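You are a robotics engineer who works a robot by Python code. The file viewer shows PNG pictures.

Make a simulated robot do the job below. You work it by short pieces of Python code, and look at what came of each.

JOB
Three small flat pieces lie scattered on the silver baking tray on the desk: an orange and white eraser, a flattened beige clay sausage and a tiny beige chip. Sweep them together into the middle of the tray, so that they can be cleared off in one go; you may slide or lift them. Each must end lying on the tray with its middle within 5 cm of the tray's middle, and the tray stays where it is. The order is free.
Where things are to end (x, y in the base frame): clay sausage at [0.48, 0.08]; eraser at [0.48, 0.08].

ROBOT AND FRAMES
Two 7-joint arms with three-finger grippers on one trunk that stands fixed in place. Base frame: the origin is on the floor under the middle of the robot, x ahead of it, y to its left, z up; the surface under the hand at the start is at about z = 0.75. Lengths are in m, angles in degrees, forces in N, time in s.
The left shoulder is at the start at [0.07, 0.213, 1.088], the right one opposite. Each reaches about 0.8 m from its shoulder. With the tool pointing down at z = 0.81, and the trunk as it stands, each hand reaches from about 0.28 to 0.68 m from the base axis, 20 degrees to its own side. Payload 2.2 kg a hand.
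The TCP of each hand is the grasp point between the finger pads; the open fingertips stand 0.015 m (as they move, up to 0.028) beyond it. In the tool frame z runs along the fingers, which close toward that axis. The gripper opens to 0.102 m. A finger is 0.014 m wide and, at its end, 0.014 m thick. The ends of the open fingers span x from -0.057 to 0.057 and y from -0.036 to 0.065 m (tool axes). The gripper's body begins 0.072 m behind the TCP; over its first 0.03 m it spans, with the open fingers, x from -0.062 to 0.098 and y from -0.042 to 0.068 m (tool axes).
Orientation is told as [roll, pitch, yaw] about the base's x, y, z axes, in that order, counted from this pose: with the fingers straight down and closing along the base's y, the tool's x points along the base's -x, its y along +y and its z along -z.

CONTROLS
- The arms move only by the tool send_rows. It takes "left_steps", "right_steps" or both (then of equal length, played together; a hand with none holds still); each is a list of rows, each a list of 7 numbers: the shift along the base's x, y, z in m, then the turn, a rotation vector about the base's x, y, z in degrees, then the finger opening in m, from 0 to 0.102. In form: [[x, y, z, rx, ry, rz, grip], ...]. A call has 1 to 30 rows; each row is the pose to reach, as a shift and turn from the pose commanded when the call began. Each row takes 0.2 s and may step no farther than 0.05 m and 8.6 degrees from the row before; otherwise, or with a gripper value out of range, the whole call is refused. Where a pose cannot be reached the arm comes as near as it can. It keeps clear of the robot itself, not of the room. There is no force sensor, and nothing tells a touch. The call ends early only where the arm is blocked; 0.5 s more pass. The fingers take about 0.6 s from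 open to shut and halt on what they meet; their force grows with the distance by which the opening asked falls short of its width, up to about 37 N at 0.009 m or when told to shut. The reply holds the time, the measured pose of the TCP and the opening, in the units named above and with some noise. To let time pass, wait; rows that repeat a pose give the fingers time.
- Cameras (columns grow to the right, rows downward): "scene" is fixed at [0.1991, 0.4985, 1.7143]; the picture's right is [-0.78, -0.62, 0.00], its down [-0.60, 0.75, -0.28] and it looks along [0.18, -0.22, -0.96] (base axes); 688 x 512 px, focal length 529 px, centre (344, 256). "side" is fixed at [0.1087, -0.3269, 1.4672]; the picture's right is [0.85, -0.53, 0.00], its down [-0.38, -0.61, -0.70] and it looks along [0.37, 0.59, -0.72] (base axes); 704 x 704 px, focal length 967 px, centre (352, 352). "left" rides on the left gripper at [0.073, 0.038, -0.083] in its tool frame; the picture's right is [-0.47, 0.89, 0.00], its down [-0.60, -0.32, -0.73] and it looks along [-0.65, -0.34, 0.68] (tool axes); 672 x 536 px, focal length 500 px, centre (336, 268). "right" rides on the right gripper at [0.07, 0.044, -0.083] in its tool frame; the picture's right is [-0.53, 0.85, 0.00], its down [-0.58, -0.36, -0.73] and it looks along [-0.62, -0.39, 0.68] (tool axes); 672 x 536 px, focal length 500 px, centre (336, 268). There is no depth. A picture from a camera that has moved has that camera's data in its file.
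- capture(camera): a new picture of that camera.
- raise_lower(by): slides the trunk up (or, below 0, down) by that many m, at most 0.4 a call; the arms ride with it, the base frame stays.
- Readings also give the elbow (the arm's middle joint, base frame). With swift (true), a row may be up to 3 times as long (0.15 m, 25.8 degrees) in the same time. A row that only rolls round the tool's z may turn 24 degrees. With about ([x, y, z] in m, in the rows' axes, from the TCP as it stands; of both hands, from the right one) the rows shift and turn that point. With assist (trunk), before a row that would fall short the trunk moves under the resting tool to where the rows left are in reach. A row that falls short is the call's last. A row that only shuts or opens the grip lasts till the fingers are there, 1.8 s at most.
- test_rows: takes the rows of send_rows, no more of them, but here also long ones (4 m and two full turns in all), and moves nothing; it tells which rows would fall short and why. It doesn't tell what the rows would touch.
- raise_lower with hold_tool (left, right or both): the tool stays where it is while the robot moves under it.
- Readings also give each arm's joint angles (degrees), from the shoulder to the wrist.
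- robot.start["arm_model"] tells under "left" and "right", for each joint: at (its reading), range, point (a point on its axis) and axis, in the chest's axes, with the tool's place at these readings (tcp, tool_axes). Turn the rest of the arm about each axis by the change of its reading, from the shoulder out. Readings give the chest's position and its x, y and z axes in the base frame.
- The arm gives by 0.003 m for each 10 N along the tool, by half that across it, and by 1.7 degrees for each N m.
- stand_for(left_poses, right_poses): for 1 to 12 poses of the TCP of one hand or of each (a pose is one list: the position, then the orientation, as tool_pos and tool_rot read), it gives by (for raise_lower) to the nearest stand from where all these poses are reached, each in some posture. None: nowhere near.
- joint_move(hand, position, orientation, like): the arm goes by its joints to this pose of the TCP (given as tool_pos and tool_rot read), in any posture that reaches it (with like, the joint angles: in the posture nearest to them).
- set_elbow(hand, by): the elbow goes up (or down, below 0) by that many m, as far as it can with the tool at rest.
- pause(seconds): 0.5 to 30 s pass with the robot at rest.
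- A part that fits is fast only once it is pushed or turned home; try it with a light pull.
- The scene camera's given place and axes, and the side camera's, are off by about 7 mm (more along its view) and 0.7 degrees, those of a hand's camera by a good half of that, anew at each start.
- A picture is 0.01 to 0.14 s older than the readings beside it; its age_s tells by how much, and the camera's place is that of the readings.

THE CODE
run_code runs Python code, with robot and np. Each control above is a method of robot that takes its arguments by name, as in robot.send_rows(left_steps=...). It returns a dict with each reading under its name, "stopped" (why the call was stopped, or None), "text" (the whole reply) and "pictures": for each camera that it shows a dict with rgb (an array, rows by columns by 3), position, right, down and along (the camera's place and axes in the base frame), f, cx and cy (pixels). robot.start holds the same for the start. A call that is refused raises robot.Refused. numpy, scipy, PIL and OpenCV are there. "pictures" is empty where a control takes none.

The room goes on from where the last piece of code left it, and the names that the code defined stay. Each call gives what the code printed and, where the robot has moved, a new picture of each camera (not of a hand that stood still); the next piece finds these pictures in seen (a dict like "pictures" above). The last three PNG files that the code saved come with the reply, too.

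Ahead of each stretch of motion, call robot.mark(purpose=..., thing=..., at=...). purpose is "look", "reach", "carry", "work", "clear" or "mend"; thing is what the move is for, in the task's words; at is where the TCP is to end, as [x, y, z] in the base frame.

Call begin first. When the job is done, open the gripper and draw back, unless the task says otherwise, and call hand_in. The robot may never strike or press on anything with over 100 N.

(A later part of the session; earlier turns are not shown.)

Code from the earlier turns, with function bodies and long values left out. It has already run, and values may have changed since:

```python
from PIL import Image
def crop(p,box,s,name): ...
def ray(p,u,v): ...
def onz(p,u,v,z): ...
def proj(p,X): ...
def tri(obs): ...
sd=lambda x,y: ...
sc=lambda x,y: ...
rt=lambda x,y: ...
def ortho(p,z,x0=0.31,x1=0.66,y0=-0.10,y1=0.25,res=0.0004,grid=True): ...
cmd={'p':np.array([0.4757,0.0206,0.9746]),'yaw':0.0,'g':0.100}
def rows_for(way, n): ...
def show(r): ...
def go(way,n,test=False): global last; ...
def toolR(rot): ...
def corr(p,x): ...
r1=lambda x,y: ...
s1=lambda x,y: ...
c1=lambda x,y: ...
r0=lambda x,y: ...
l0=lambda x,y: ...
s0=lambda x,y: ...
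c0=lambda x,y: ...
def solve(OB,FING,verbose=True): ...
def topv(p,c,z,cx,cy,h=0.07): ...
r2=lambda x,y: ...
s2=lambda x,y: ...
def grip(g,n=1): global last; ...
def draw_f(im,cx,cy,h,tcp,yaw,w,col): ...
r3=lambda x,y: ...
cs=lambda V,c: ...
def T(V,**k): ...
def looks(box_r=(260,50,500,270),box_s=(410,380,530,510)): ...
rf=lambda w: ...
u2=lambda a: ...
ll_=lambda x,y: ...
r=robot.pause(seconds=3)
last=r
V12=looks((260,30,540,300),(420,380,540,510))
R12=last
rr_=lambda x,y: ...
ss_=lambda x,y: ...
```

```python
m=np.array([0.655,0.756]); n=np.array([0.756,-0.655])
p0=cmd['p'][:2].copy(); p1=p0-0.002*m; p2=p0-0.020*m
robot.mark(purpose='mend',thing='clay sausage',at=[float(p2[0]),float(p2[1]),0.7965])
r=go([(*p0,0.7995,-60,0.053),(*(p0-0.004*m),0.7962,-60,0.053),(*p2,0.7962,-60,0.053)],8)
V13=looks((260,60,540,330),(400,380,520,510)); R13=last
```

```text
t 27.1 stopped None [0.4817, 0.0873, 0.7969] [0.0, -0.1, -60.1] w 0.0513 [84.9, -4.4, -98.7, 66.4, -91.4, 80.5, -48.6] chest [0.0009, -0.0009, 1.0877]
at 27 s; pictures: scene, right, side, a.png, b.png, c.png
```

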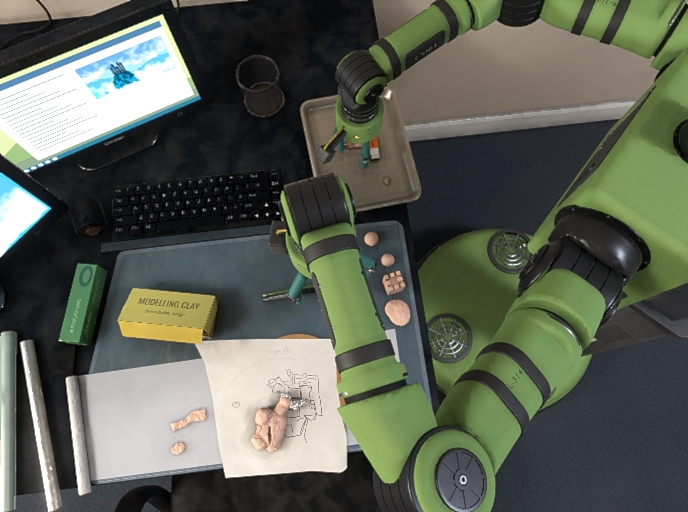

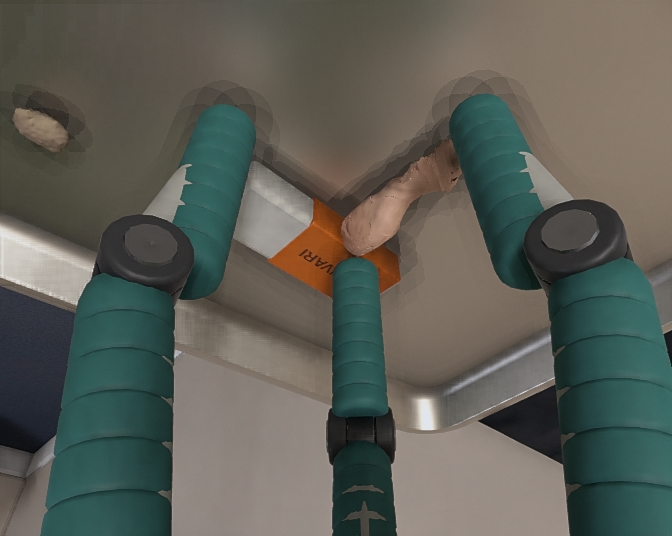

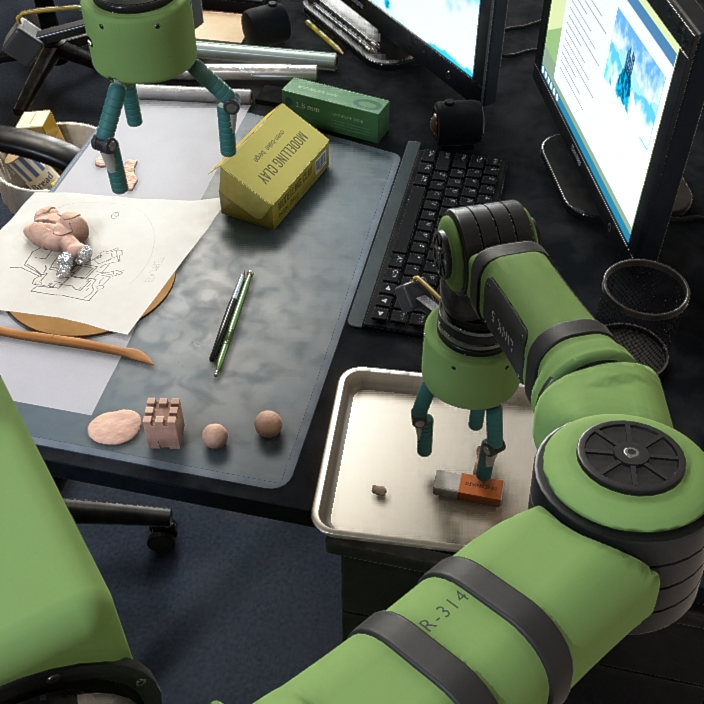

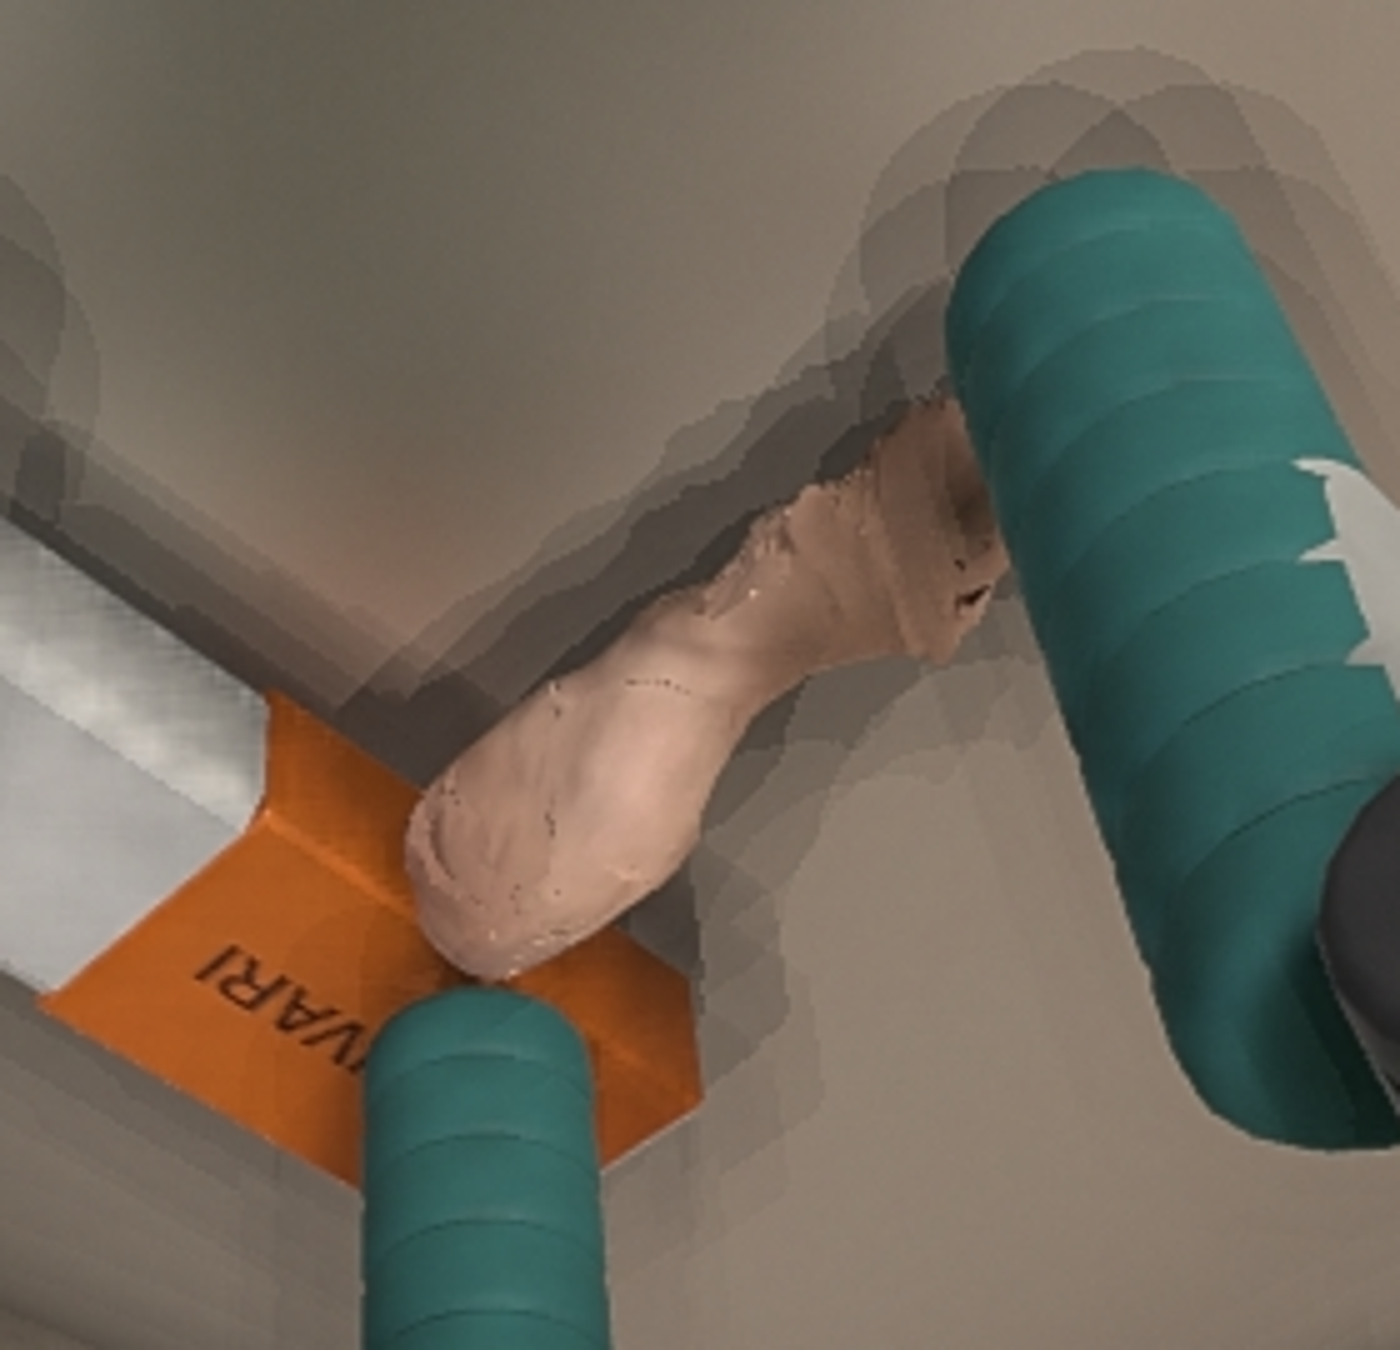

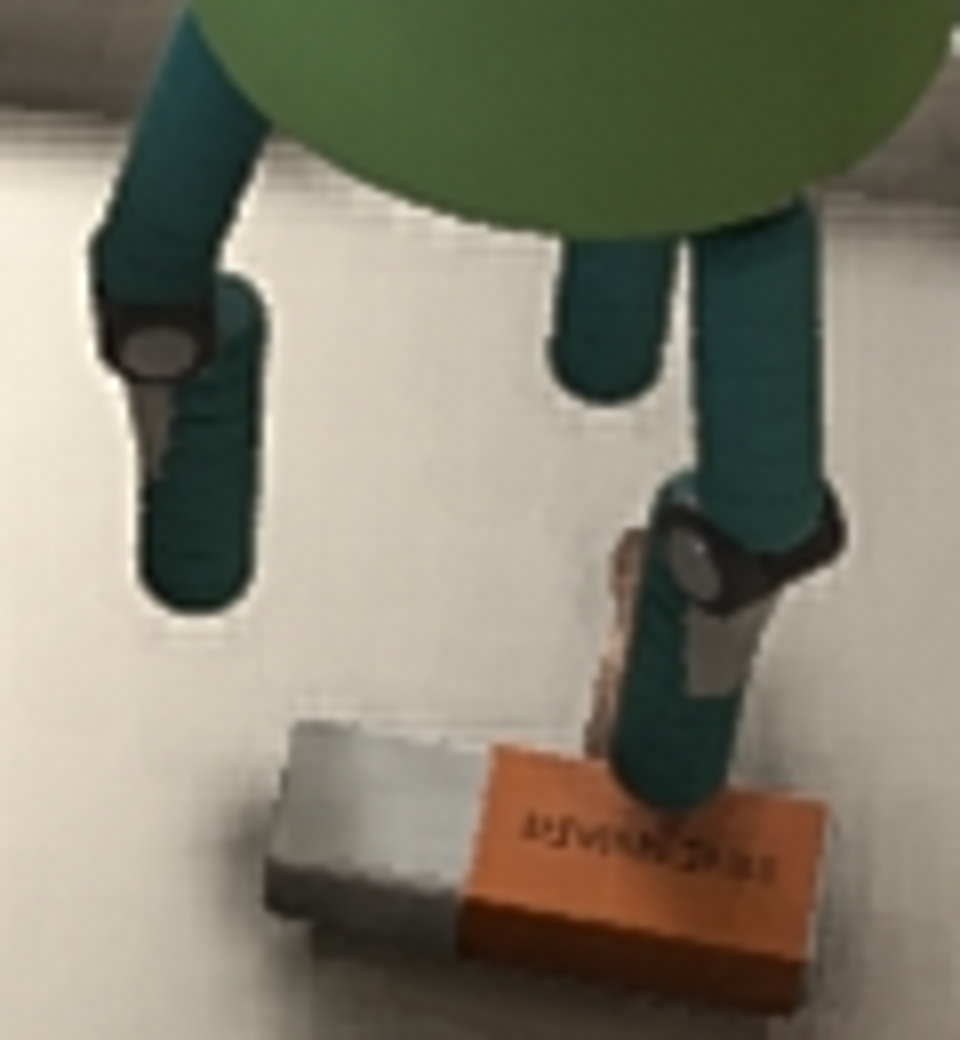

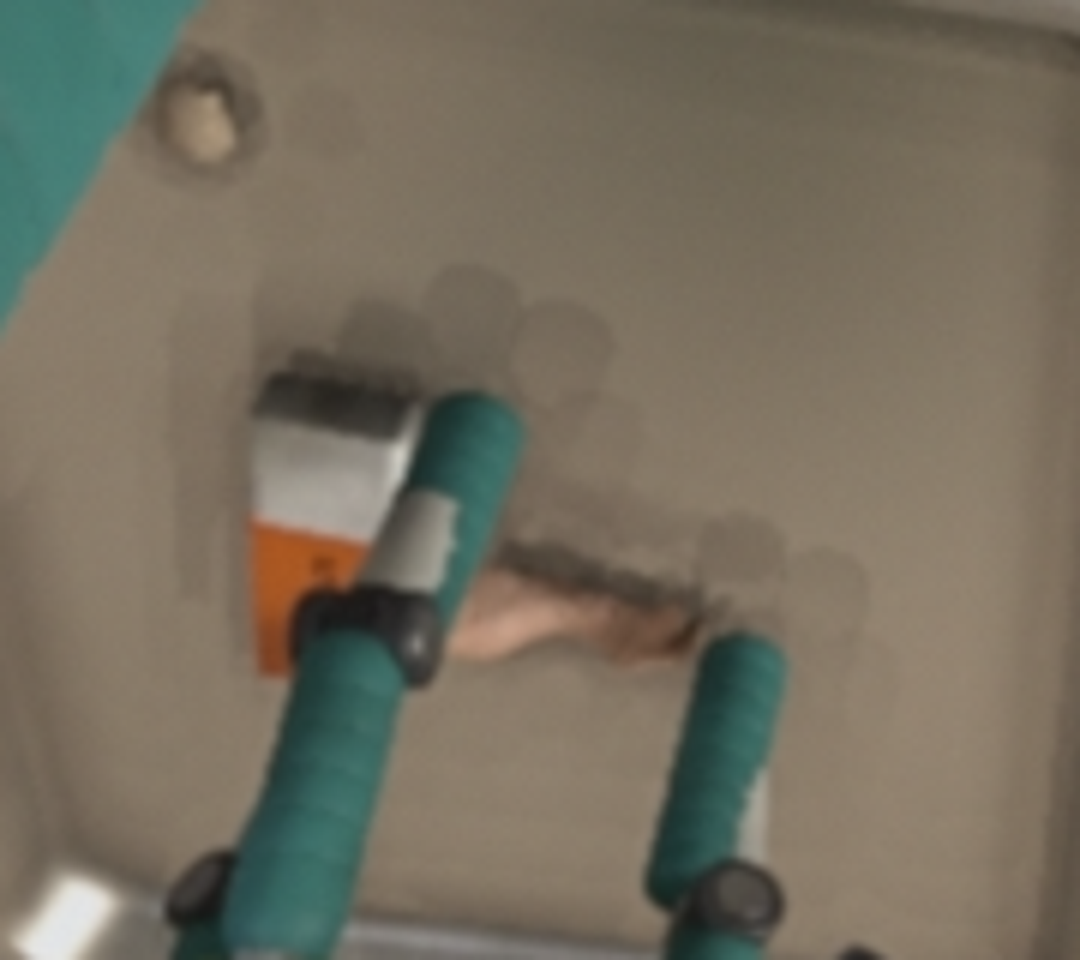

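```python
V13['scene']=robot.capture(camera='scene')['pictures']['scene']
def tv(V,c,z,cx=0.49,cy=0.075,h=0.05): return topv(V[c],c,z,cx,cy,h)
Image.fromarray(np.vstack([np.hstack([tv(V13,c,z) for c in ('right','left','scene','side')]) for z in (0.760,0.766)])).save('a.png')
crop(V13['scene'],(325,125,395,175),14,'b.png')
crop(V13['left'],(110,245,200,300),12,'c.png')
rr_=lambda x,y:(260+x/5-.5,60+y/5-.5)
print('knob corner',T(V13,right=rr_(945,660),left=ll_(632,665)))
print('neck',T(V13,right=rr_(750,630),left=ll_(570,618)))
ss_=lambda x,y:(400+x/8-.5,380+y/8-.5)
print('er1',T(V13,right=rr_(268,815),side=ss_(494,745)))
print('er2',T(V13,right=rr_(703,1100),side=ss_(826,802)))
print('er3',T(V13,right=rr_(42,1004),side=ss_(467,897),left=ll_(252,520)))
```

```text
knob corner (array([0.5087, 0.0819, 0.7677]), [[1.1, -3.8], [-1.0, 0.5]])
neck (array([0.498 , 0.0795, 0.7639]), [[-0.6, 2.2], [0.6, -0.4]])
er1 (array([0.4702, 0.0709, 0.7677]), [[0.2, 0.1], [-0.1, 0.0]])
er2 (array([0.4969, 0.0447, 0.768 ]), [[-0.1, -0.0], [-0.0, -0.0]])
er3 (array([0.4552, 0.0557, 0.7681]), [[1.7, 0.5], [-0.2, -0.3], [-0.4, -0.5]])
at 27 s; pictures: a.png, b.png, c.png
```

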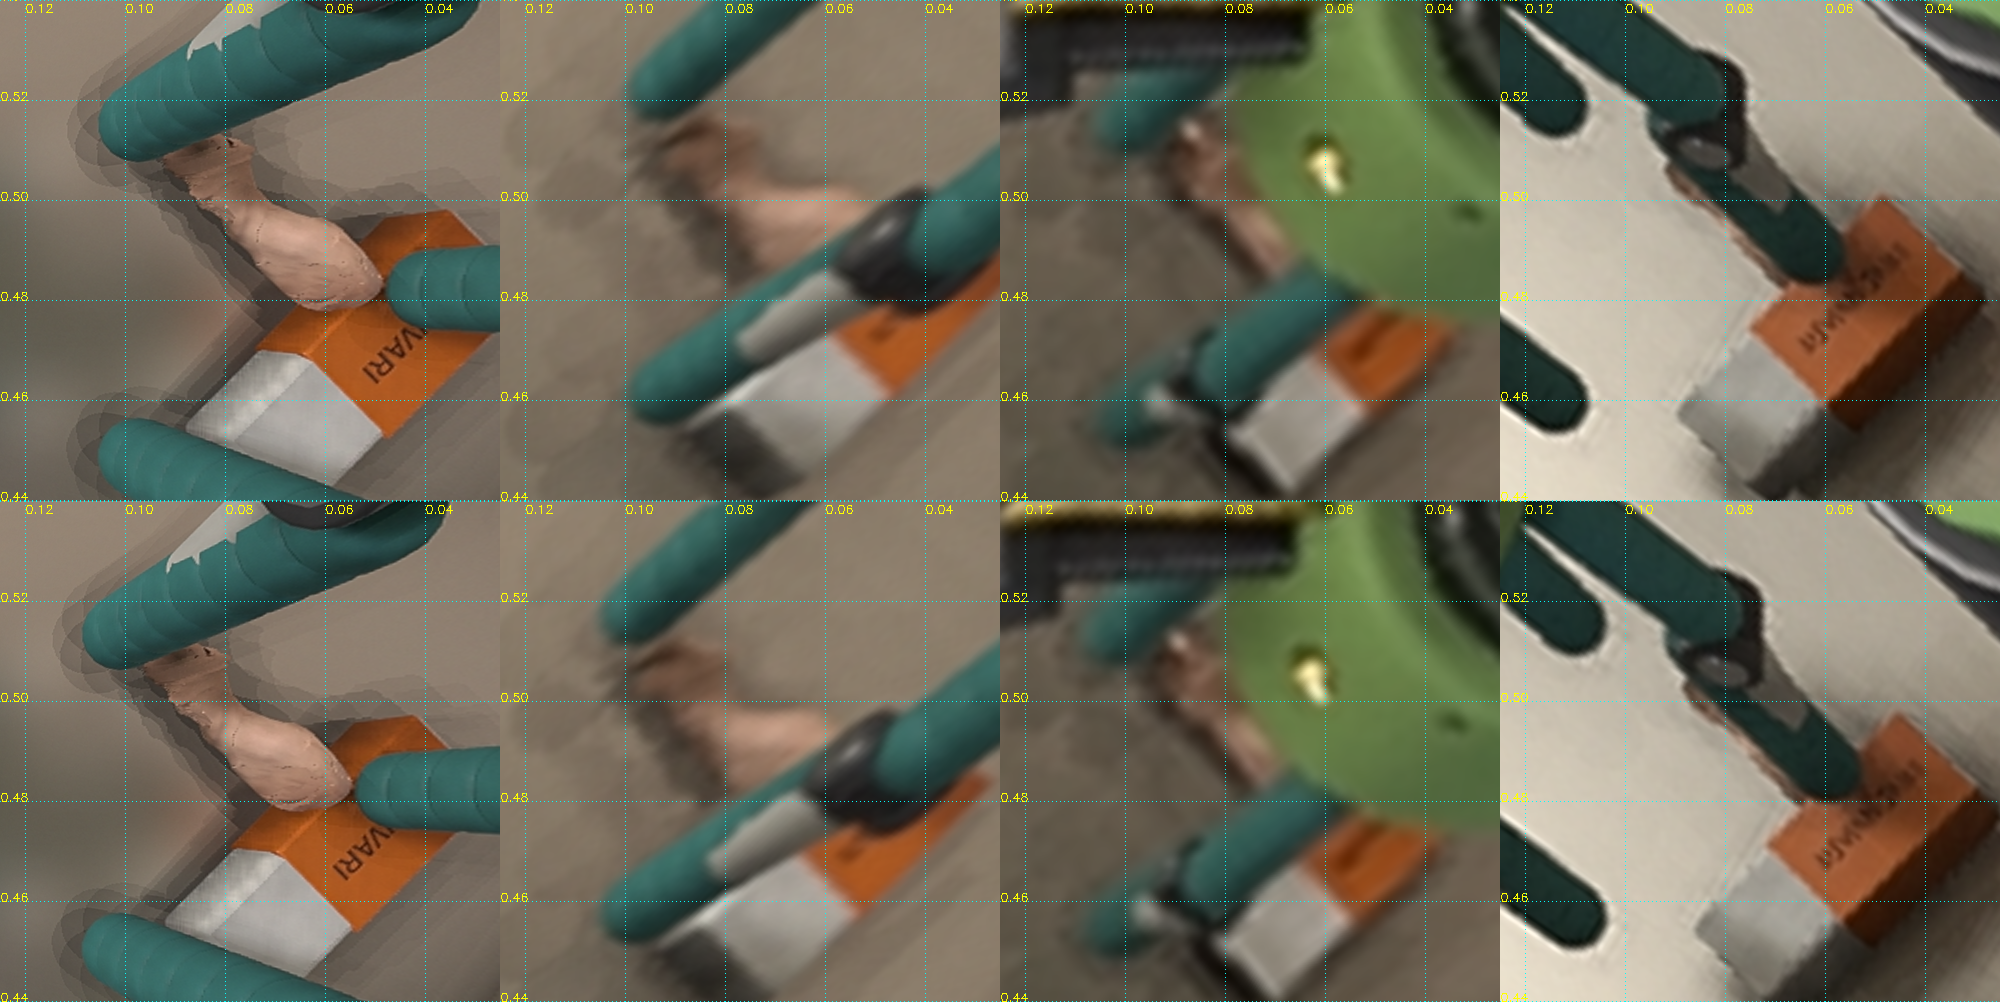

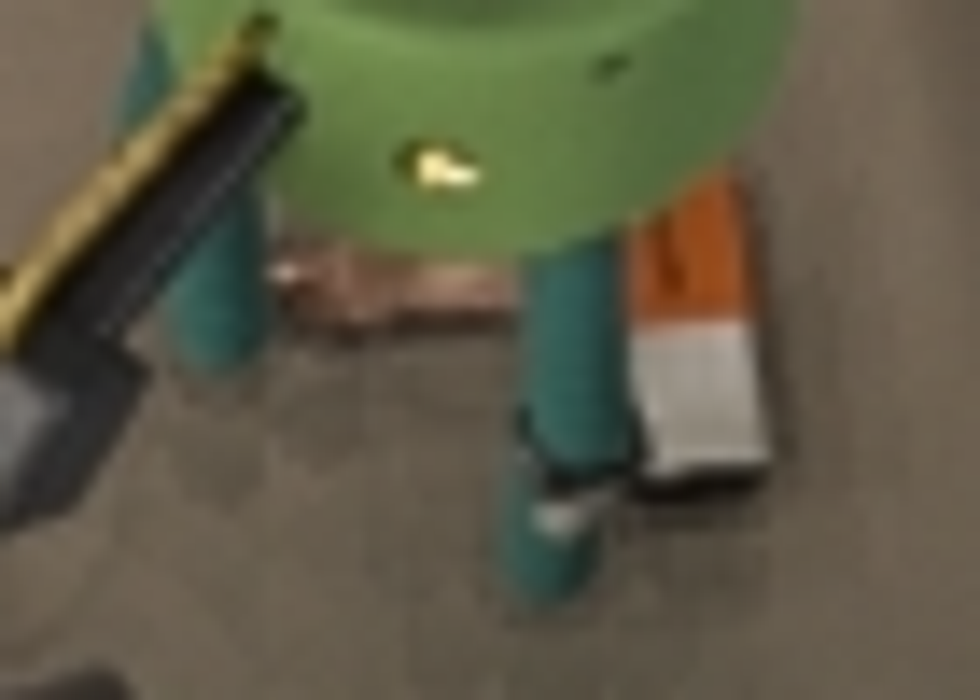

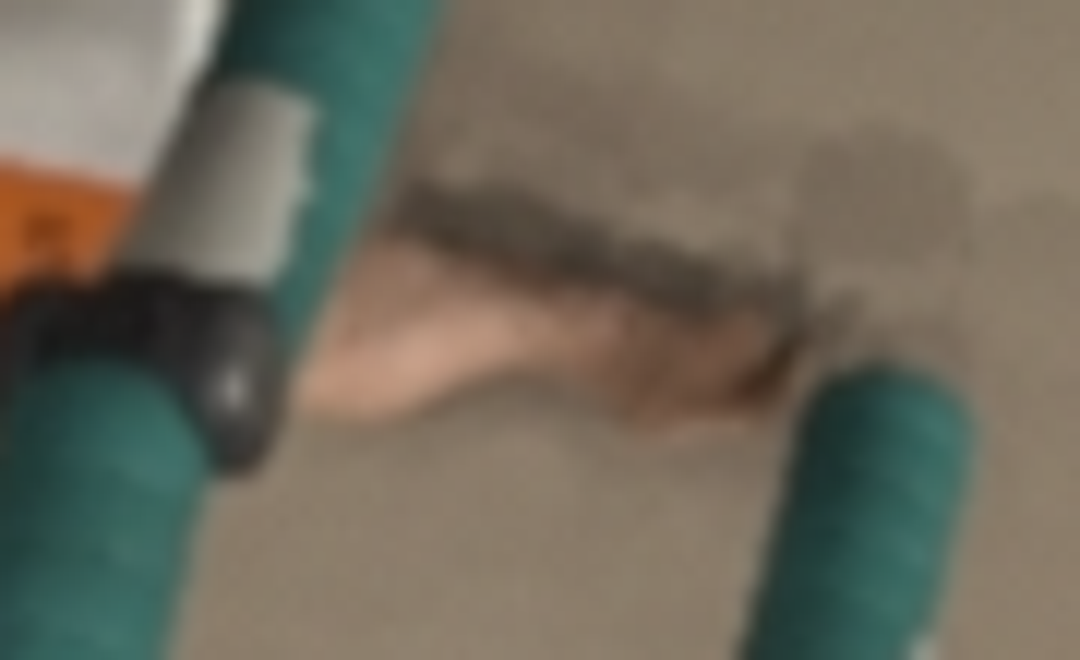

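```python
def send_abs(L):
    # L: list of (x,y,z,yaw,grip)
    global last
    rows=[[*(np.array(q[:3])-cmd['p']).round(5).tolist(),0,0,round(float(q[3]-cmd['yaw']),3),round(float(q[4]),4)] for q in L]
    t=robot.test_rows(right_steps=rows)['text']
    assert 'every row' in t,t
    r=robot.send_rows(right_steps=rows); q=L[-1]
    cmd['p']=np.array(q[:3],float);cmd['yaw']=float(q[3]);cmd['g']=float(q[4]); last=r; show(r); return r
C0=cmd['p'][:2]+rf(0.053)*u2(cmd['yaw']-30)
Tn=np.array([0.510,0.089]); d=Tn-C0; L0=np.linalg.norm(d); ph0=np.degrees(np.arctan2(d[1],d[0])); print(C0,L0,ph0)
L=[];N=13
for i in range(1,N+1):
    t=i/N; s=0.5*t+0.5*(0.5-0.5*np.cos(np.pi*t))
    ph=ph0+(-12-ph0)*s; Lr=L0-0.003*np.sin(np.pi*min(s*1.6,1))+0.004*s*s
    Cp=Tn-Lr*u2(ph); yaw=-60+(-132+60)*s
    w=0.053-0.0032*min(i,10)
    tcp=Cp-rf(w)*u2(yaw-30)
    L.append((*tcp,0.7962+0.002*min(1,3*s),yaw,w))
print(np.round(L,4))
robot.mark(purpose='mend',thing='clay sausage',at=[float(v) for v in L[-1][:3]])
r=send_abs(L)
V14=looks((240,60,520,330),(400,380,520,510)); R14=last
```

```text
[0.4809  0.05553] 0.04435144755247567 48.995151547576356
[[ 4.816000e-01  8.920000e-02  7.965000e-01 -6.329230e+01  4.980000e-02]
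 [ 4.824000e-01  8.990000e-02  7.968000e-01 -6.760030e+01  4.660000e-02]
 [ 4.832000e-01  9.080000e-02  7.973000e-01 -7.283450e+01  4.340000e-02]
 [ 4.837000e-01  9.180000e-02  7.978000e-01 -7.885180e+01  4.020000e-02]
 [ 4.837000e-01  9.260000e-02  7.982000e-01 -8.546330e+01  3.700000e-02]
 [ 4.829000e-01  9.330000e-02  7.982000e-01 -9.244570e+01  3.380000e-02]
 [ 4.813000e-01  9.420000e-02  7.982000e-01 -9.955430e+01  3.060000e-02]
 [ 4.795000e-01  9.550000e-02  7.982000e-01 -1.065367e+02  2.740000e-02]
 [ 4.787000e-01  9.710000e-02  7.982000e-01 -1.131482e+02  2.420000e-02]
 [ 4.779000e-01  9.880000e-02  7.982000e-01 -1.191655e+02  2.100000e-02]
 [ 4.783000e-01  1.011000e-01  7.982000e-01 -1.243997e+02  2.100000e-02]
 [ 4.788000e-01  1.030000e-01  7.982000e-01 -1.287077e+02  2.100000e-02]
 [ 4.792000e-01  1.044000e-01  7.982000e-01 -1.320000e+02  2.100000e-02]]
t 30.2 stopped None [0.4804, 0.1035, 0.7977] [-0.2, -0.1, -132.3] w 0.0189 [84.5, -7.4, -97.9, 62.9, -91.4, 81.3, 23.0] chest [0.001, -0.0006, 1.0877]
at 30 s; pictures: scene, right, side, a.png, b.png, c.png
```

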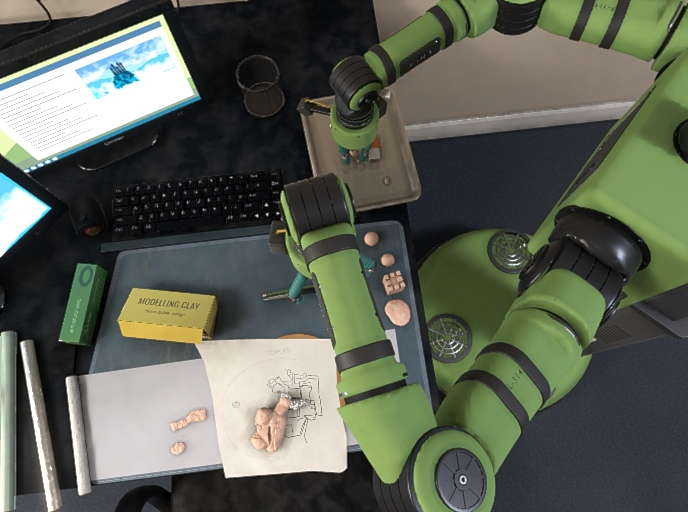

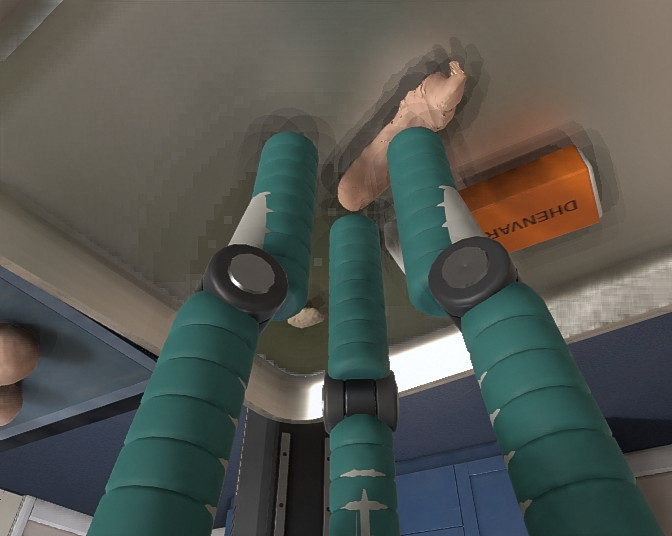

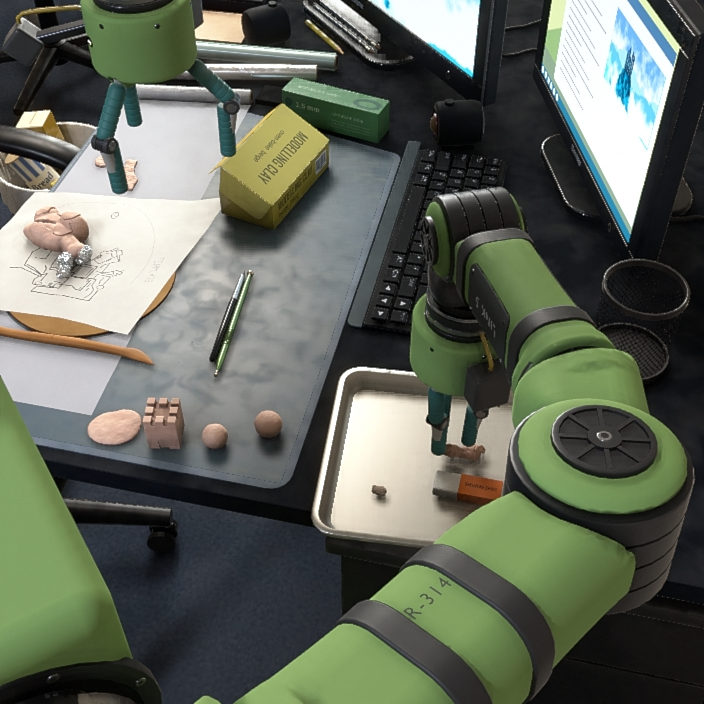

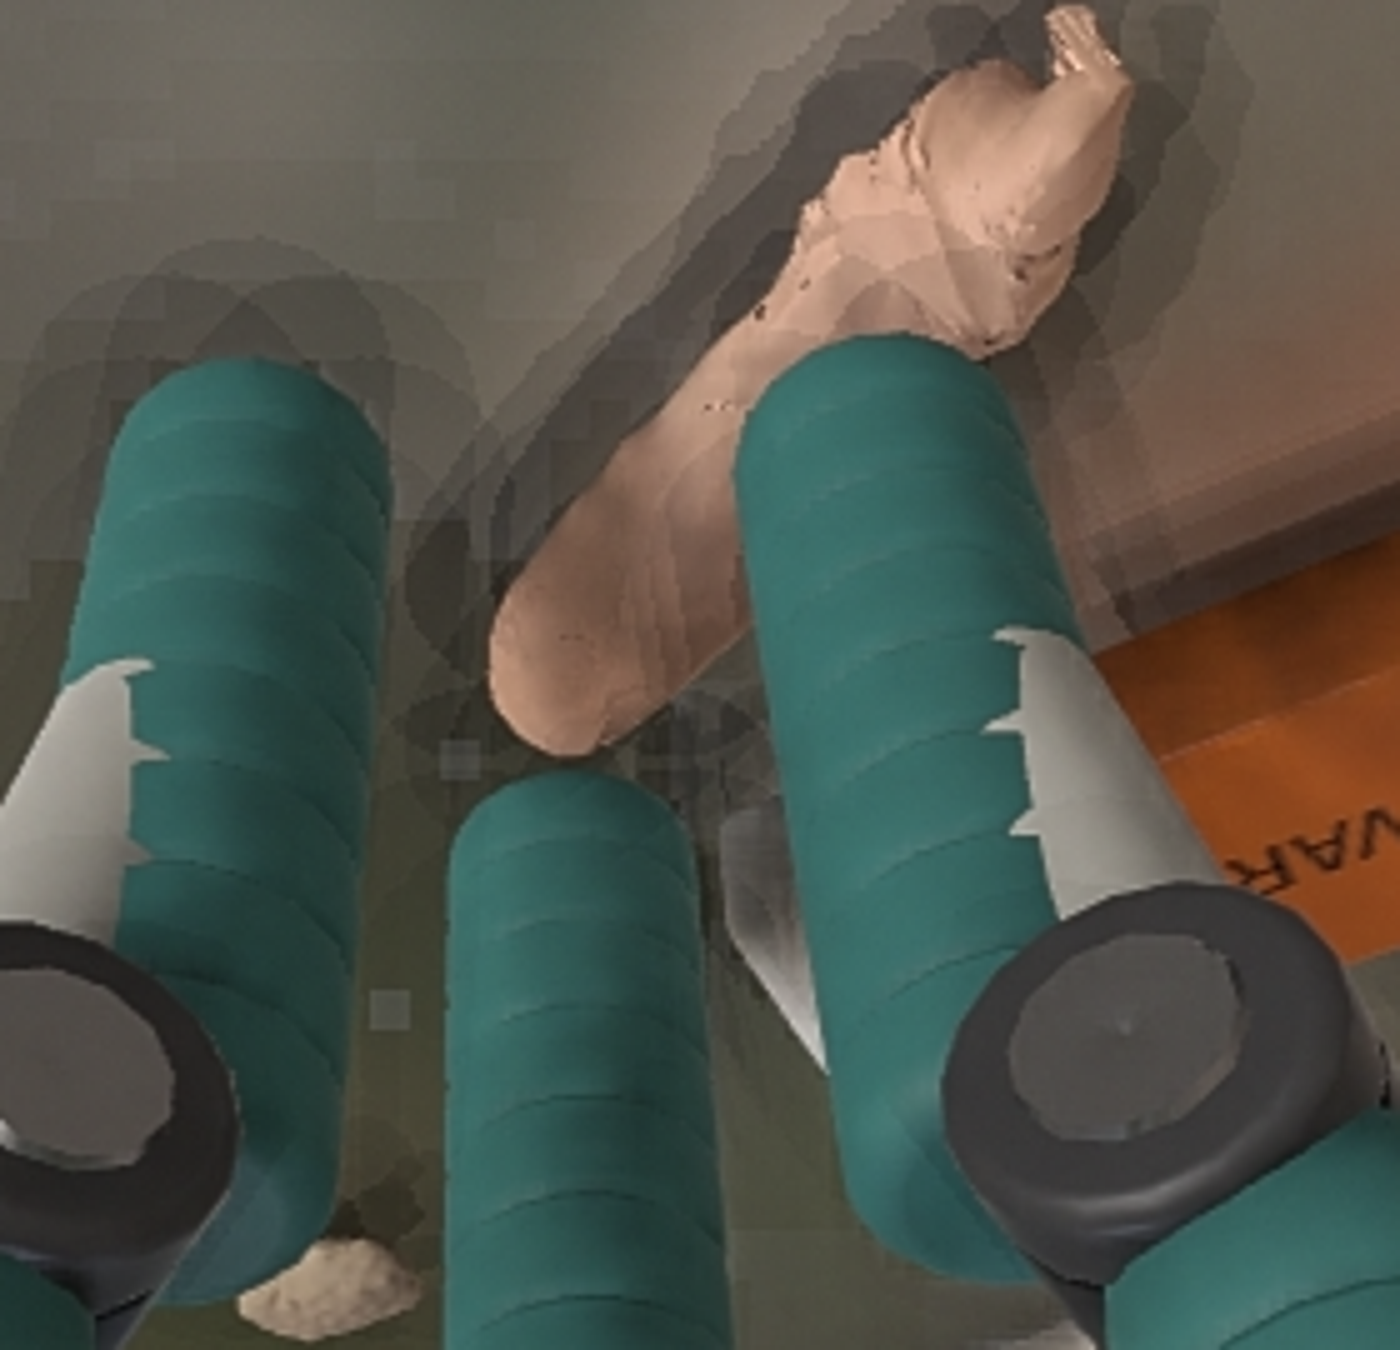

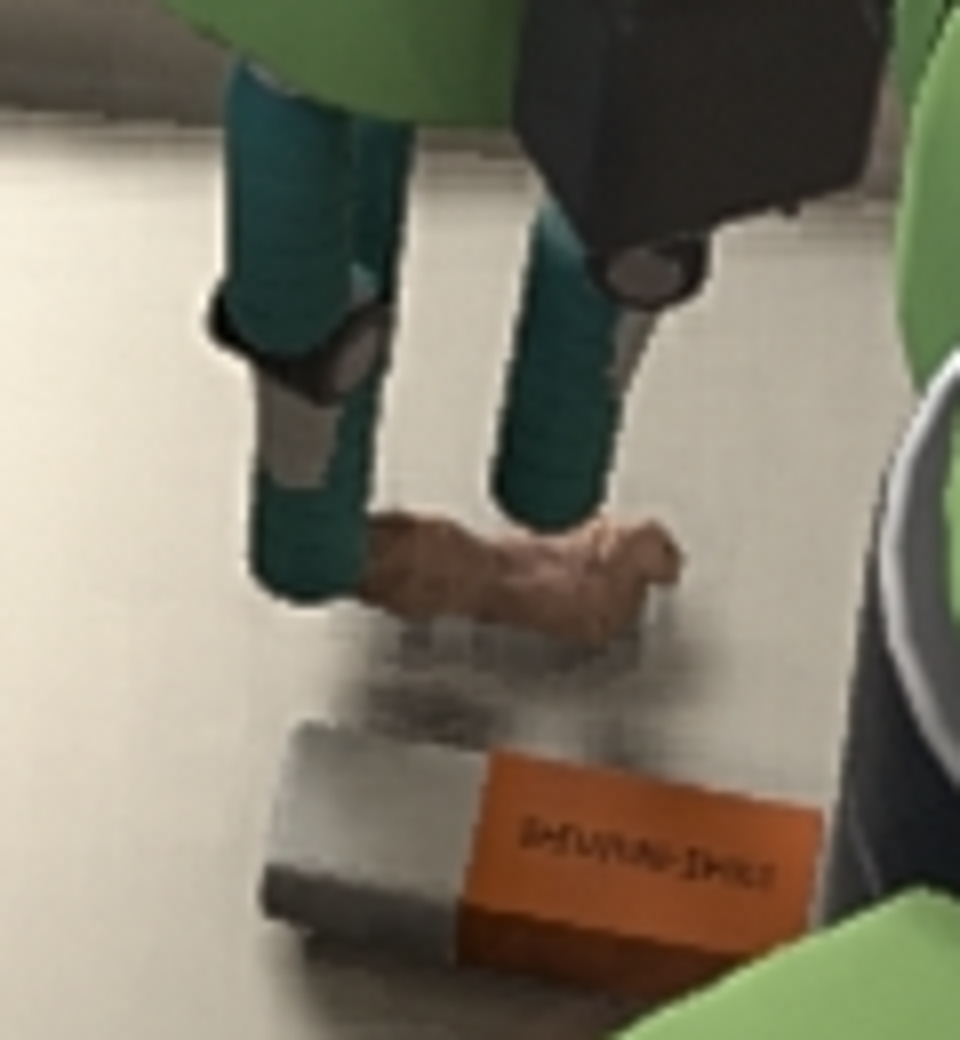

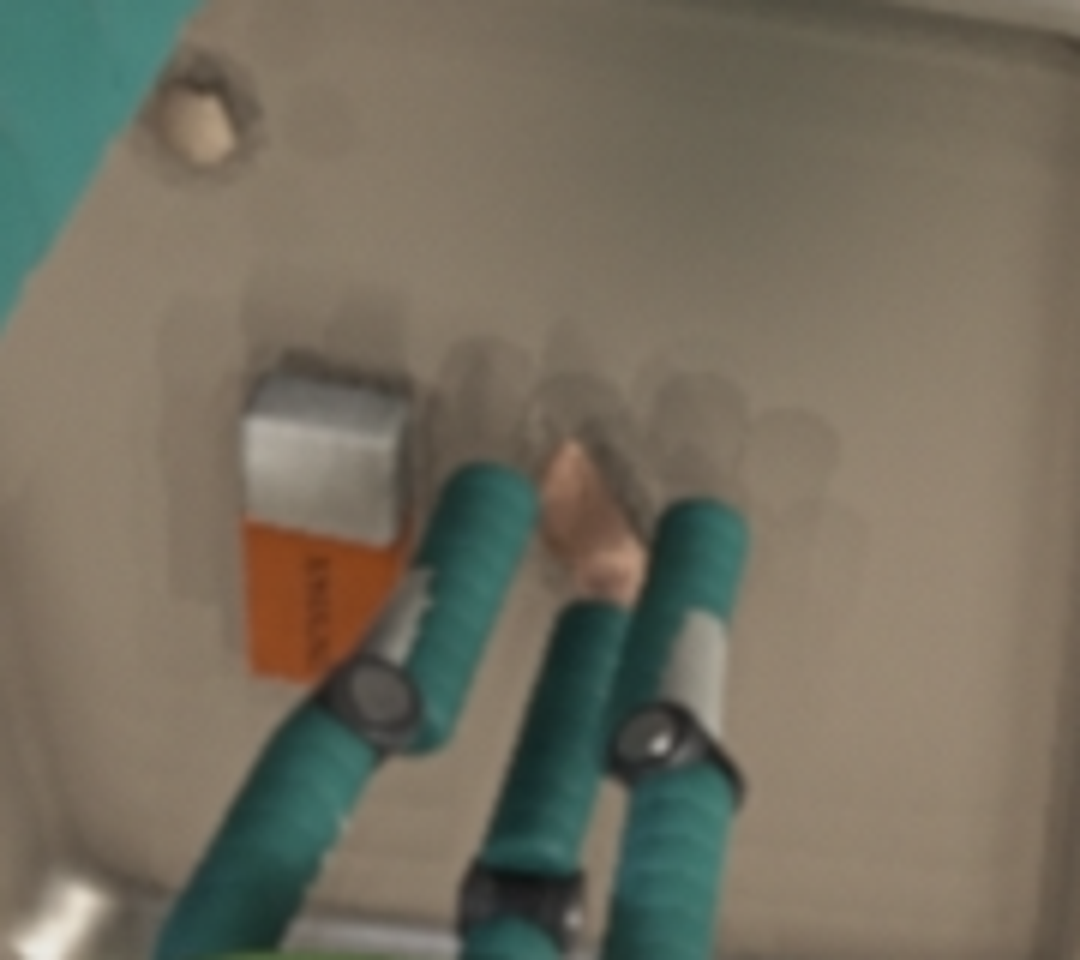

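```python
V14['scene']=robot.capture(camera='scene')['pictures']['scene']
def fingers(R):
    for a in (90,210,330):
        rr=0.0319+(R['right_gripper_width']-0.0481)/2
        X=np.array(R['right_tool_pos'])+toolR(R['right_tool_rot'])@np.array([rr*np.cos(np.radians(a)),rr*np.sin(np.radians(a)),0.020]);print(a,X.round(4))
fingers(R14)
rr_=lambda x,y:(240+x/5-.5,60+y/5-.5)
print('head tip',T(V14,right=rr_(540,735),left=ll_(570,442)))
print('head c',T(V14,right=rr_(640,600),side=ss_(420,565),left=ll_(580,500)))
print('neck c',T(V14,right=rr_(820,380),side=ss_(515,580)))
print('knob c',T(V14,right=rr_(960,220),side=ss_(595,575),left=ll_(610,575)))
print('tip',T(V14,right=rr_(1110,90),side=ss_(675,560)))
print('C',T(V14,side=ss_(306,547),left=ll_(488,510)))
print('A',T(V14,side=ss_(548,478),right=rr_(876,478)))
Image.fromarray(np.vstack([np.hstack([tv(V14,c,z,0.485,0.09) for c in ('right','left','scene','side')]) for z in (0.761,0.767)])).save('a.png')
crop(V14['scene'],(325,130,395,180),14,'b.png')
crop(V14['side'],(420,425,500,485),14,'c.png')
```

```text
90 [0.4931 0.0919 0.7776]
210 [0.4638 0.0983 0.7778]
330 [0.484  0.1204 0.7777]
head tip (array([0.4672, 0.1048, 0.7655]), [[-5.6, -6.3], [-2.7, 1.1]])
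head c (array([0.4781, 0.0991, 0.7653]), [[4.7, -5.0], [-2.4, -0.5], [-0.6, 0.8]])
neck c (array([0.4898, 0.0933, 0.7607]), [[2.2, -0.9], [-0.7, -0.2]])
knob c (array([0.4981, 0.0886, 0.7592]), [[2.3, 5.3], [-0.5, 1.0], [2.2, 0.5]])
tip (array([0.5081, 0.0857, 0.76  ]), [[-0.3, 0.3], [0.1, 0.0]])
C (array([0.4639, 0.0989, 0.778 ]), [[0.3, -0.3], [-0.3, -0.4]])
A (array([0.4938, 0.0939, 0.7759]), [[-0.3, -0.1], [1.0, -0.3]])
at 30 s; pictures: b.png, c.png
```

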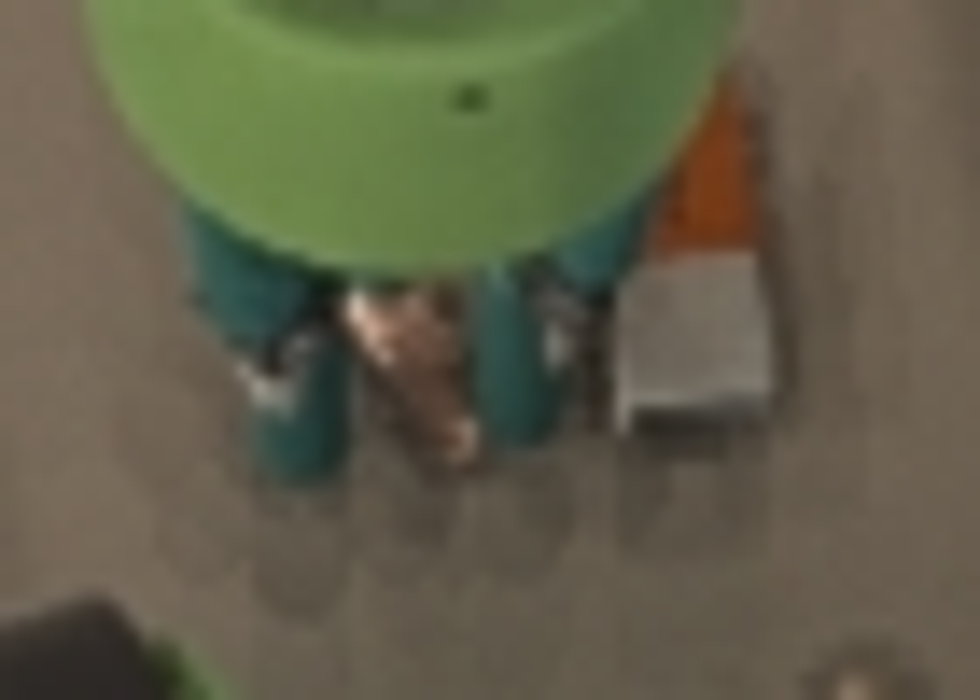

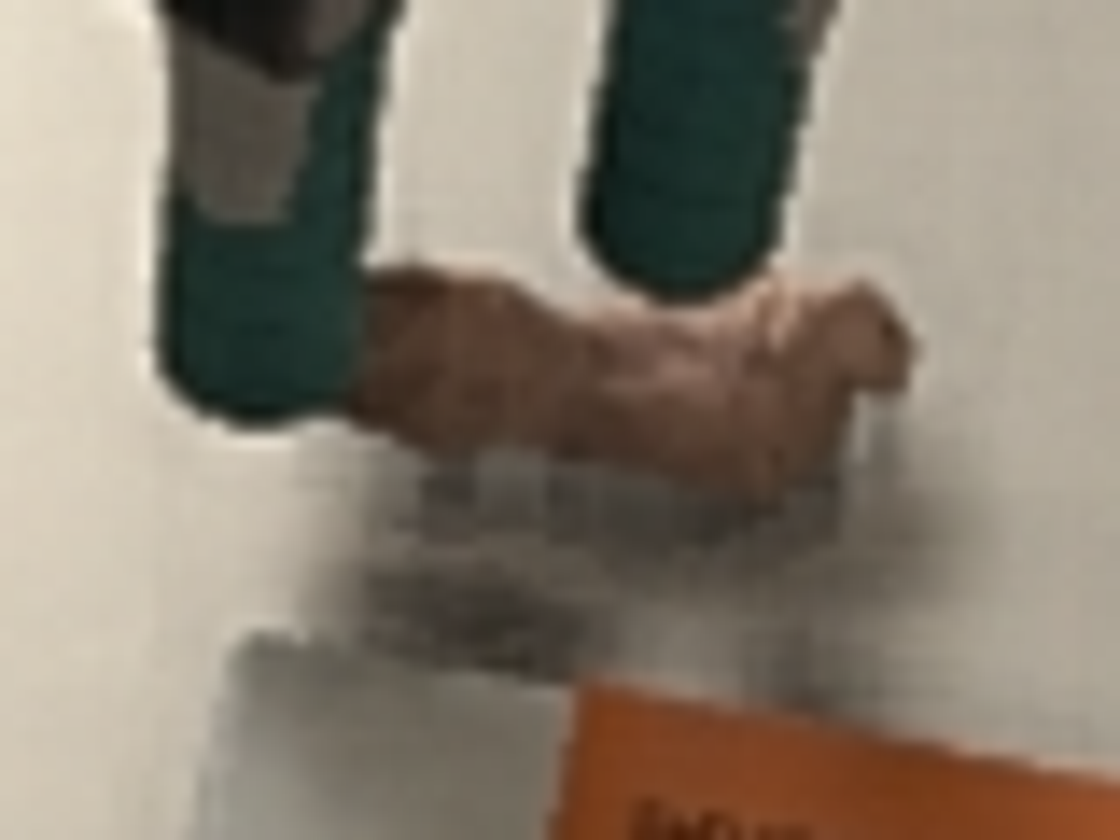

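```python
Cp=cmd['p'][:2]+rf(cmd['g'])*u2(cmd['yaw']-30)
L=[]
for z,yaw,w in ((0.7955,-131,0.018),(0.7915,-130,0.015),(0.7890,-130,0.015),(0.7878,-130,0.015)):
    L.append((*(Cp-rf(w)*u2(yaw-30)),z,yaw,w))
robot.mark(purpose='mend',thing='clay sausage',at=[float(v) for v in L[-1][:3]])
r=send_abs(L)
V15=looks((260,60,500,280),(410,415,510,495)); R15=last; fingers(R15)
```

```text
t 31.3 stopped None [0.4773, 0.1036, 0.7896] [0.0, -0.1, -130.2] w 0.0133 [83.7, -7.3, -98.5, 63.5, -92.1, 80.4, 21.6] chest [0.0005, -0.0009, 1.0878]
90 [0.4884 0.0942 0.7696]
210 [0.4636 0.0987 0.7696]
330 [0.4798 0.1178 0.7696]
at 32 s; pictures: scene, right, side, a.png, b.png, c.png
```

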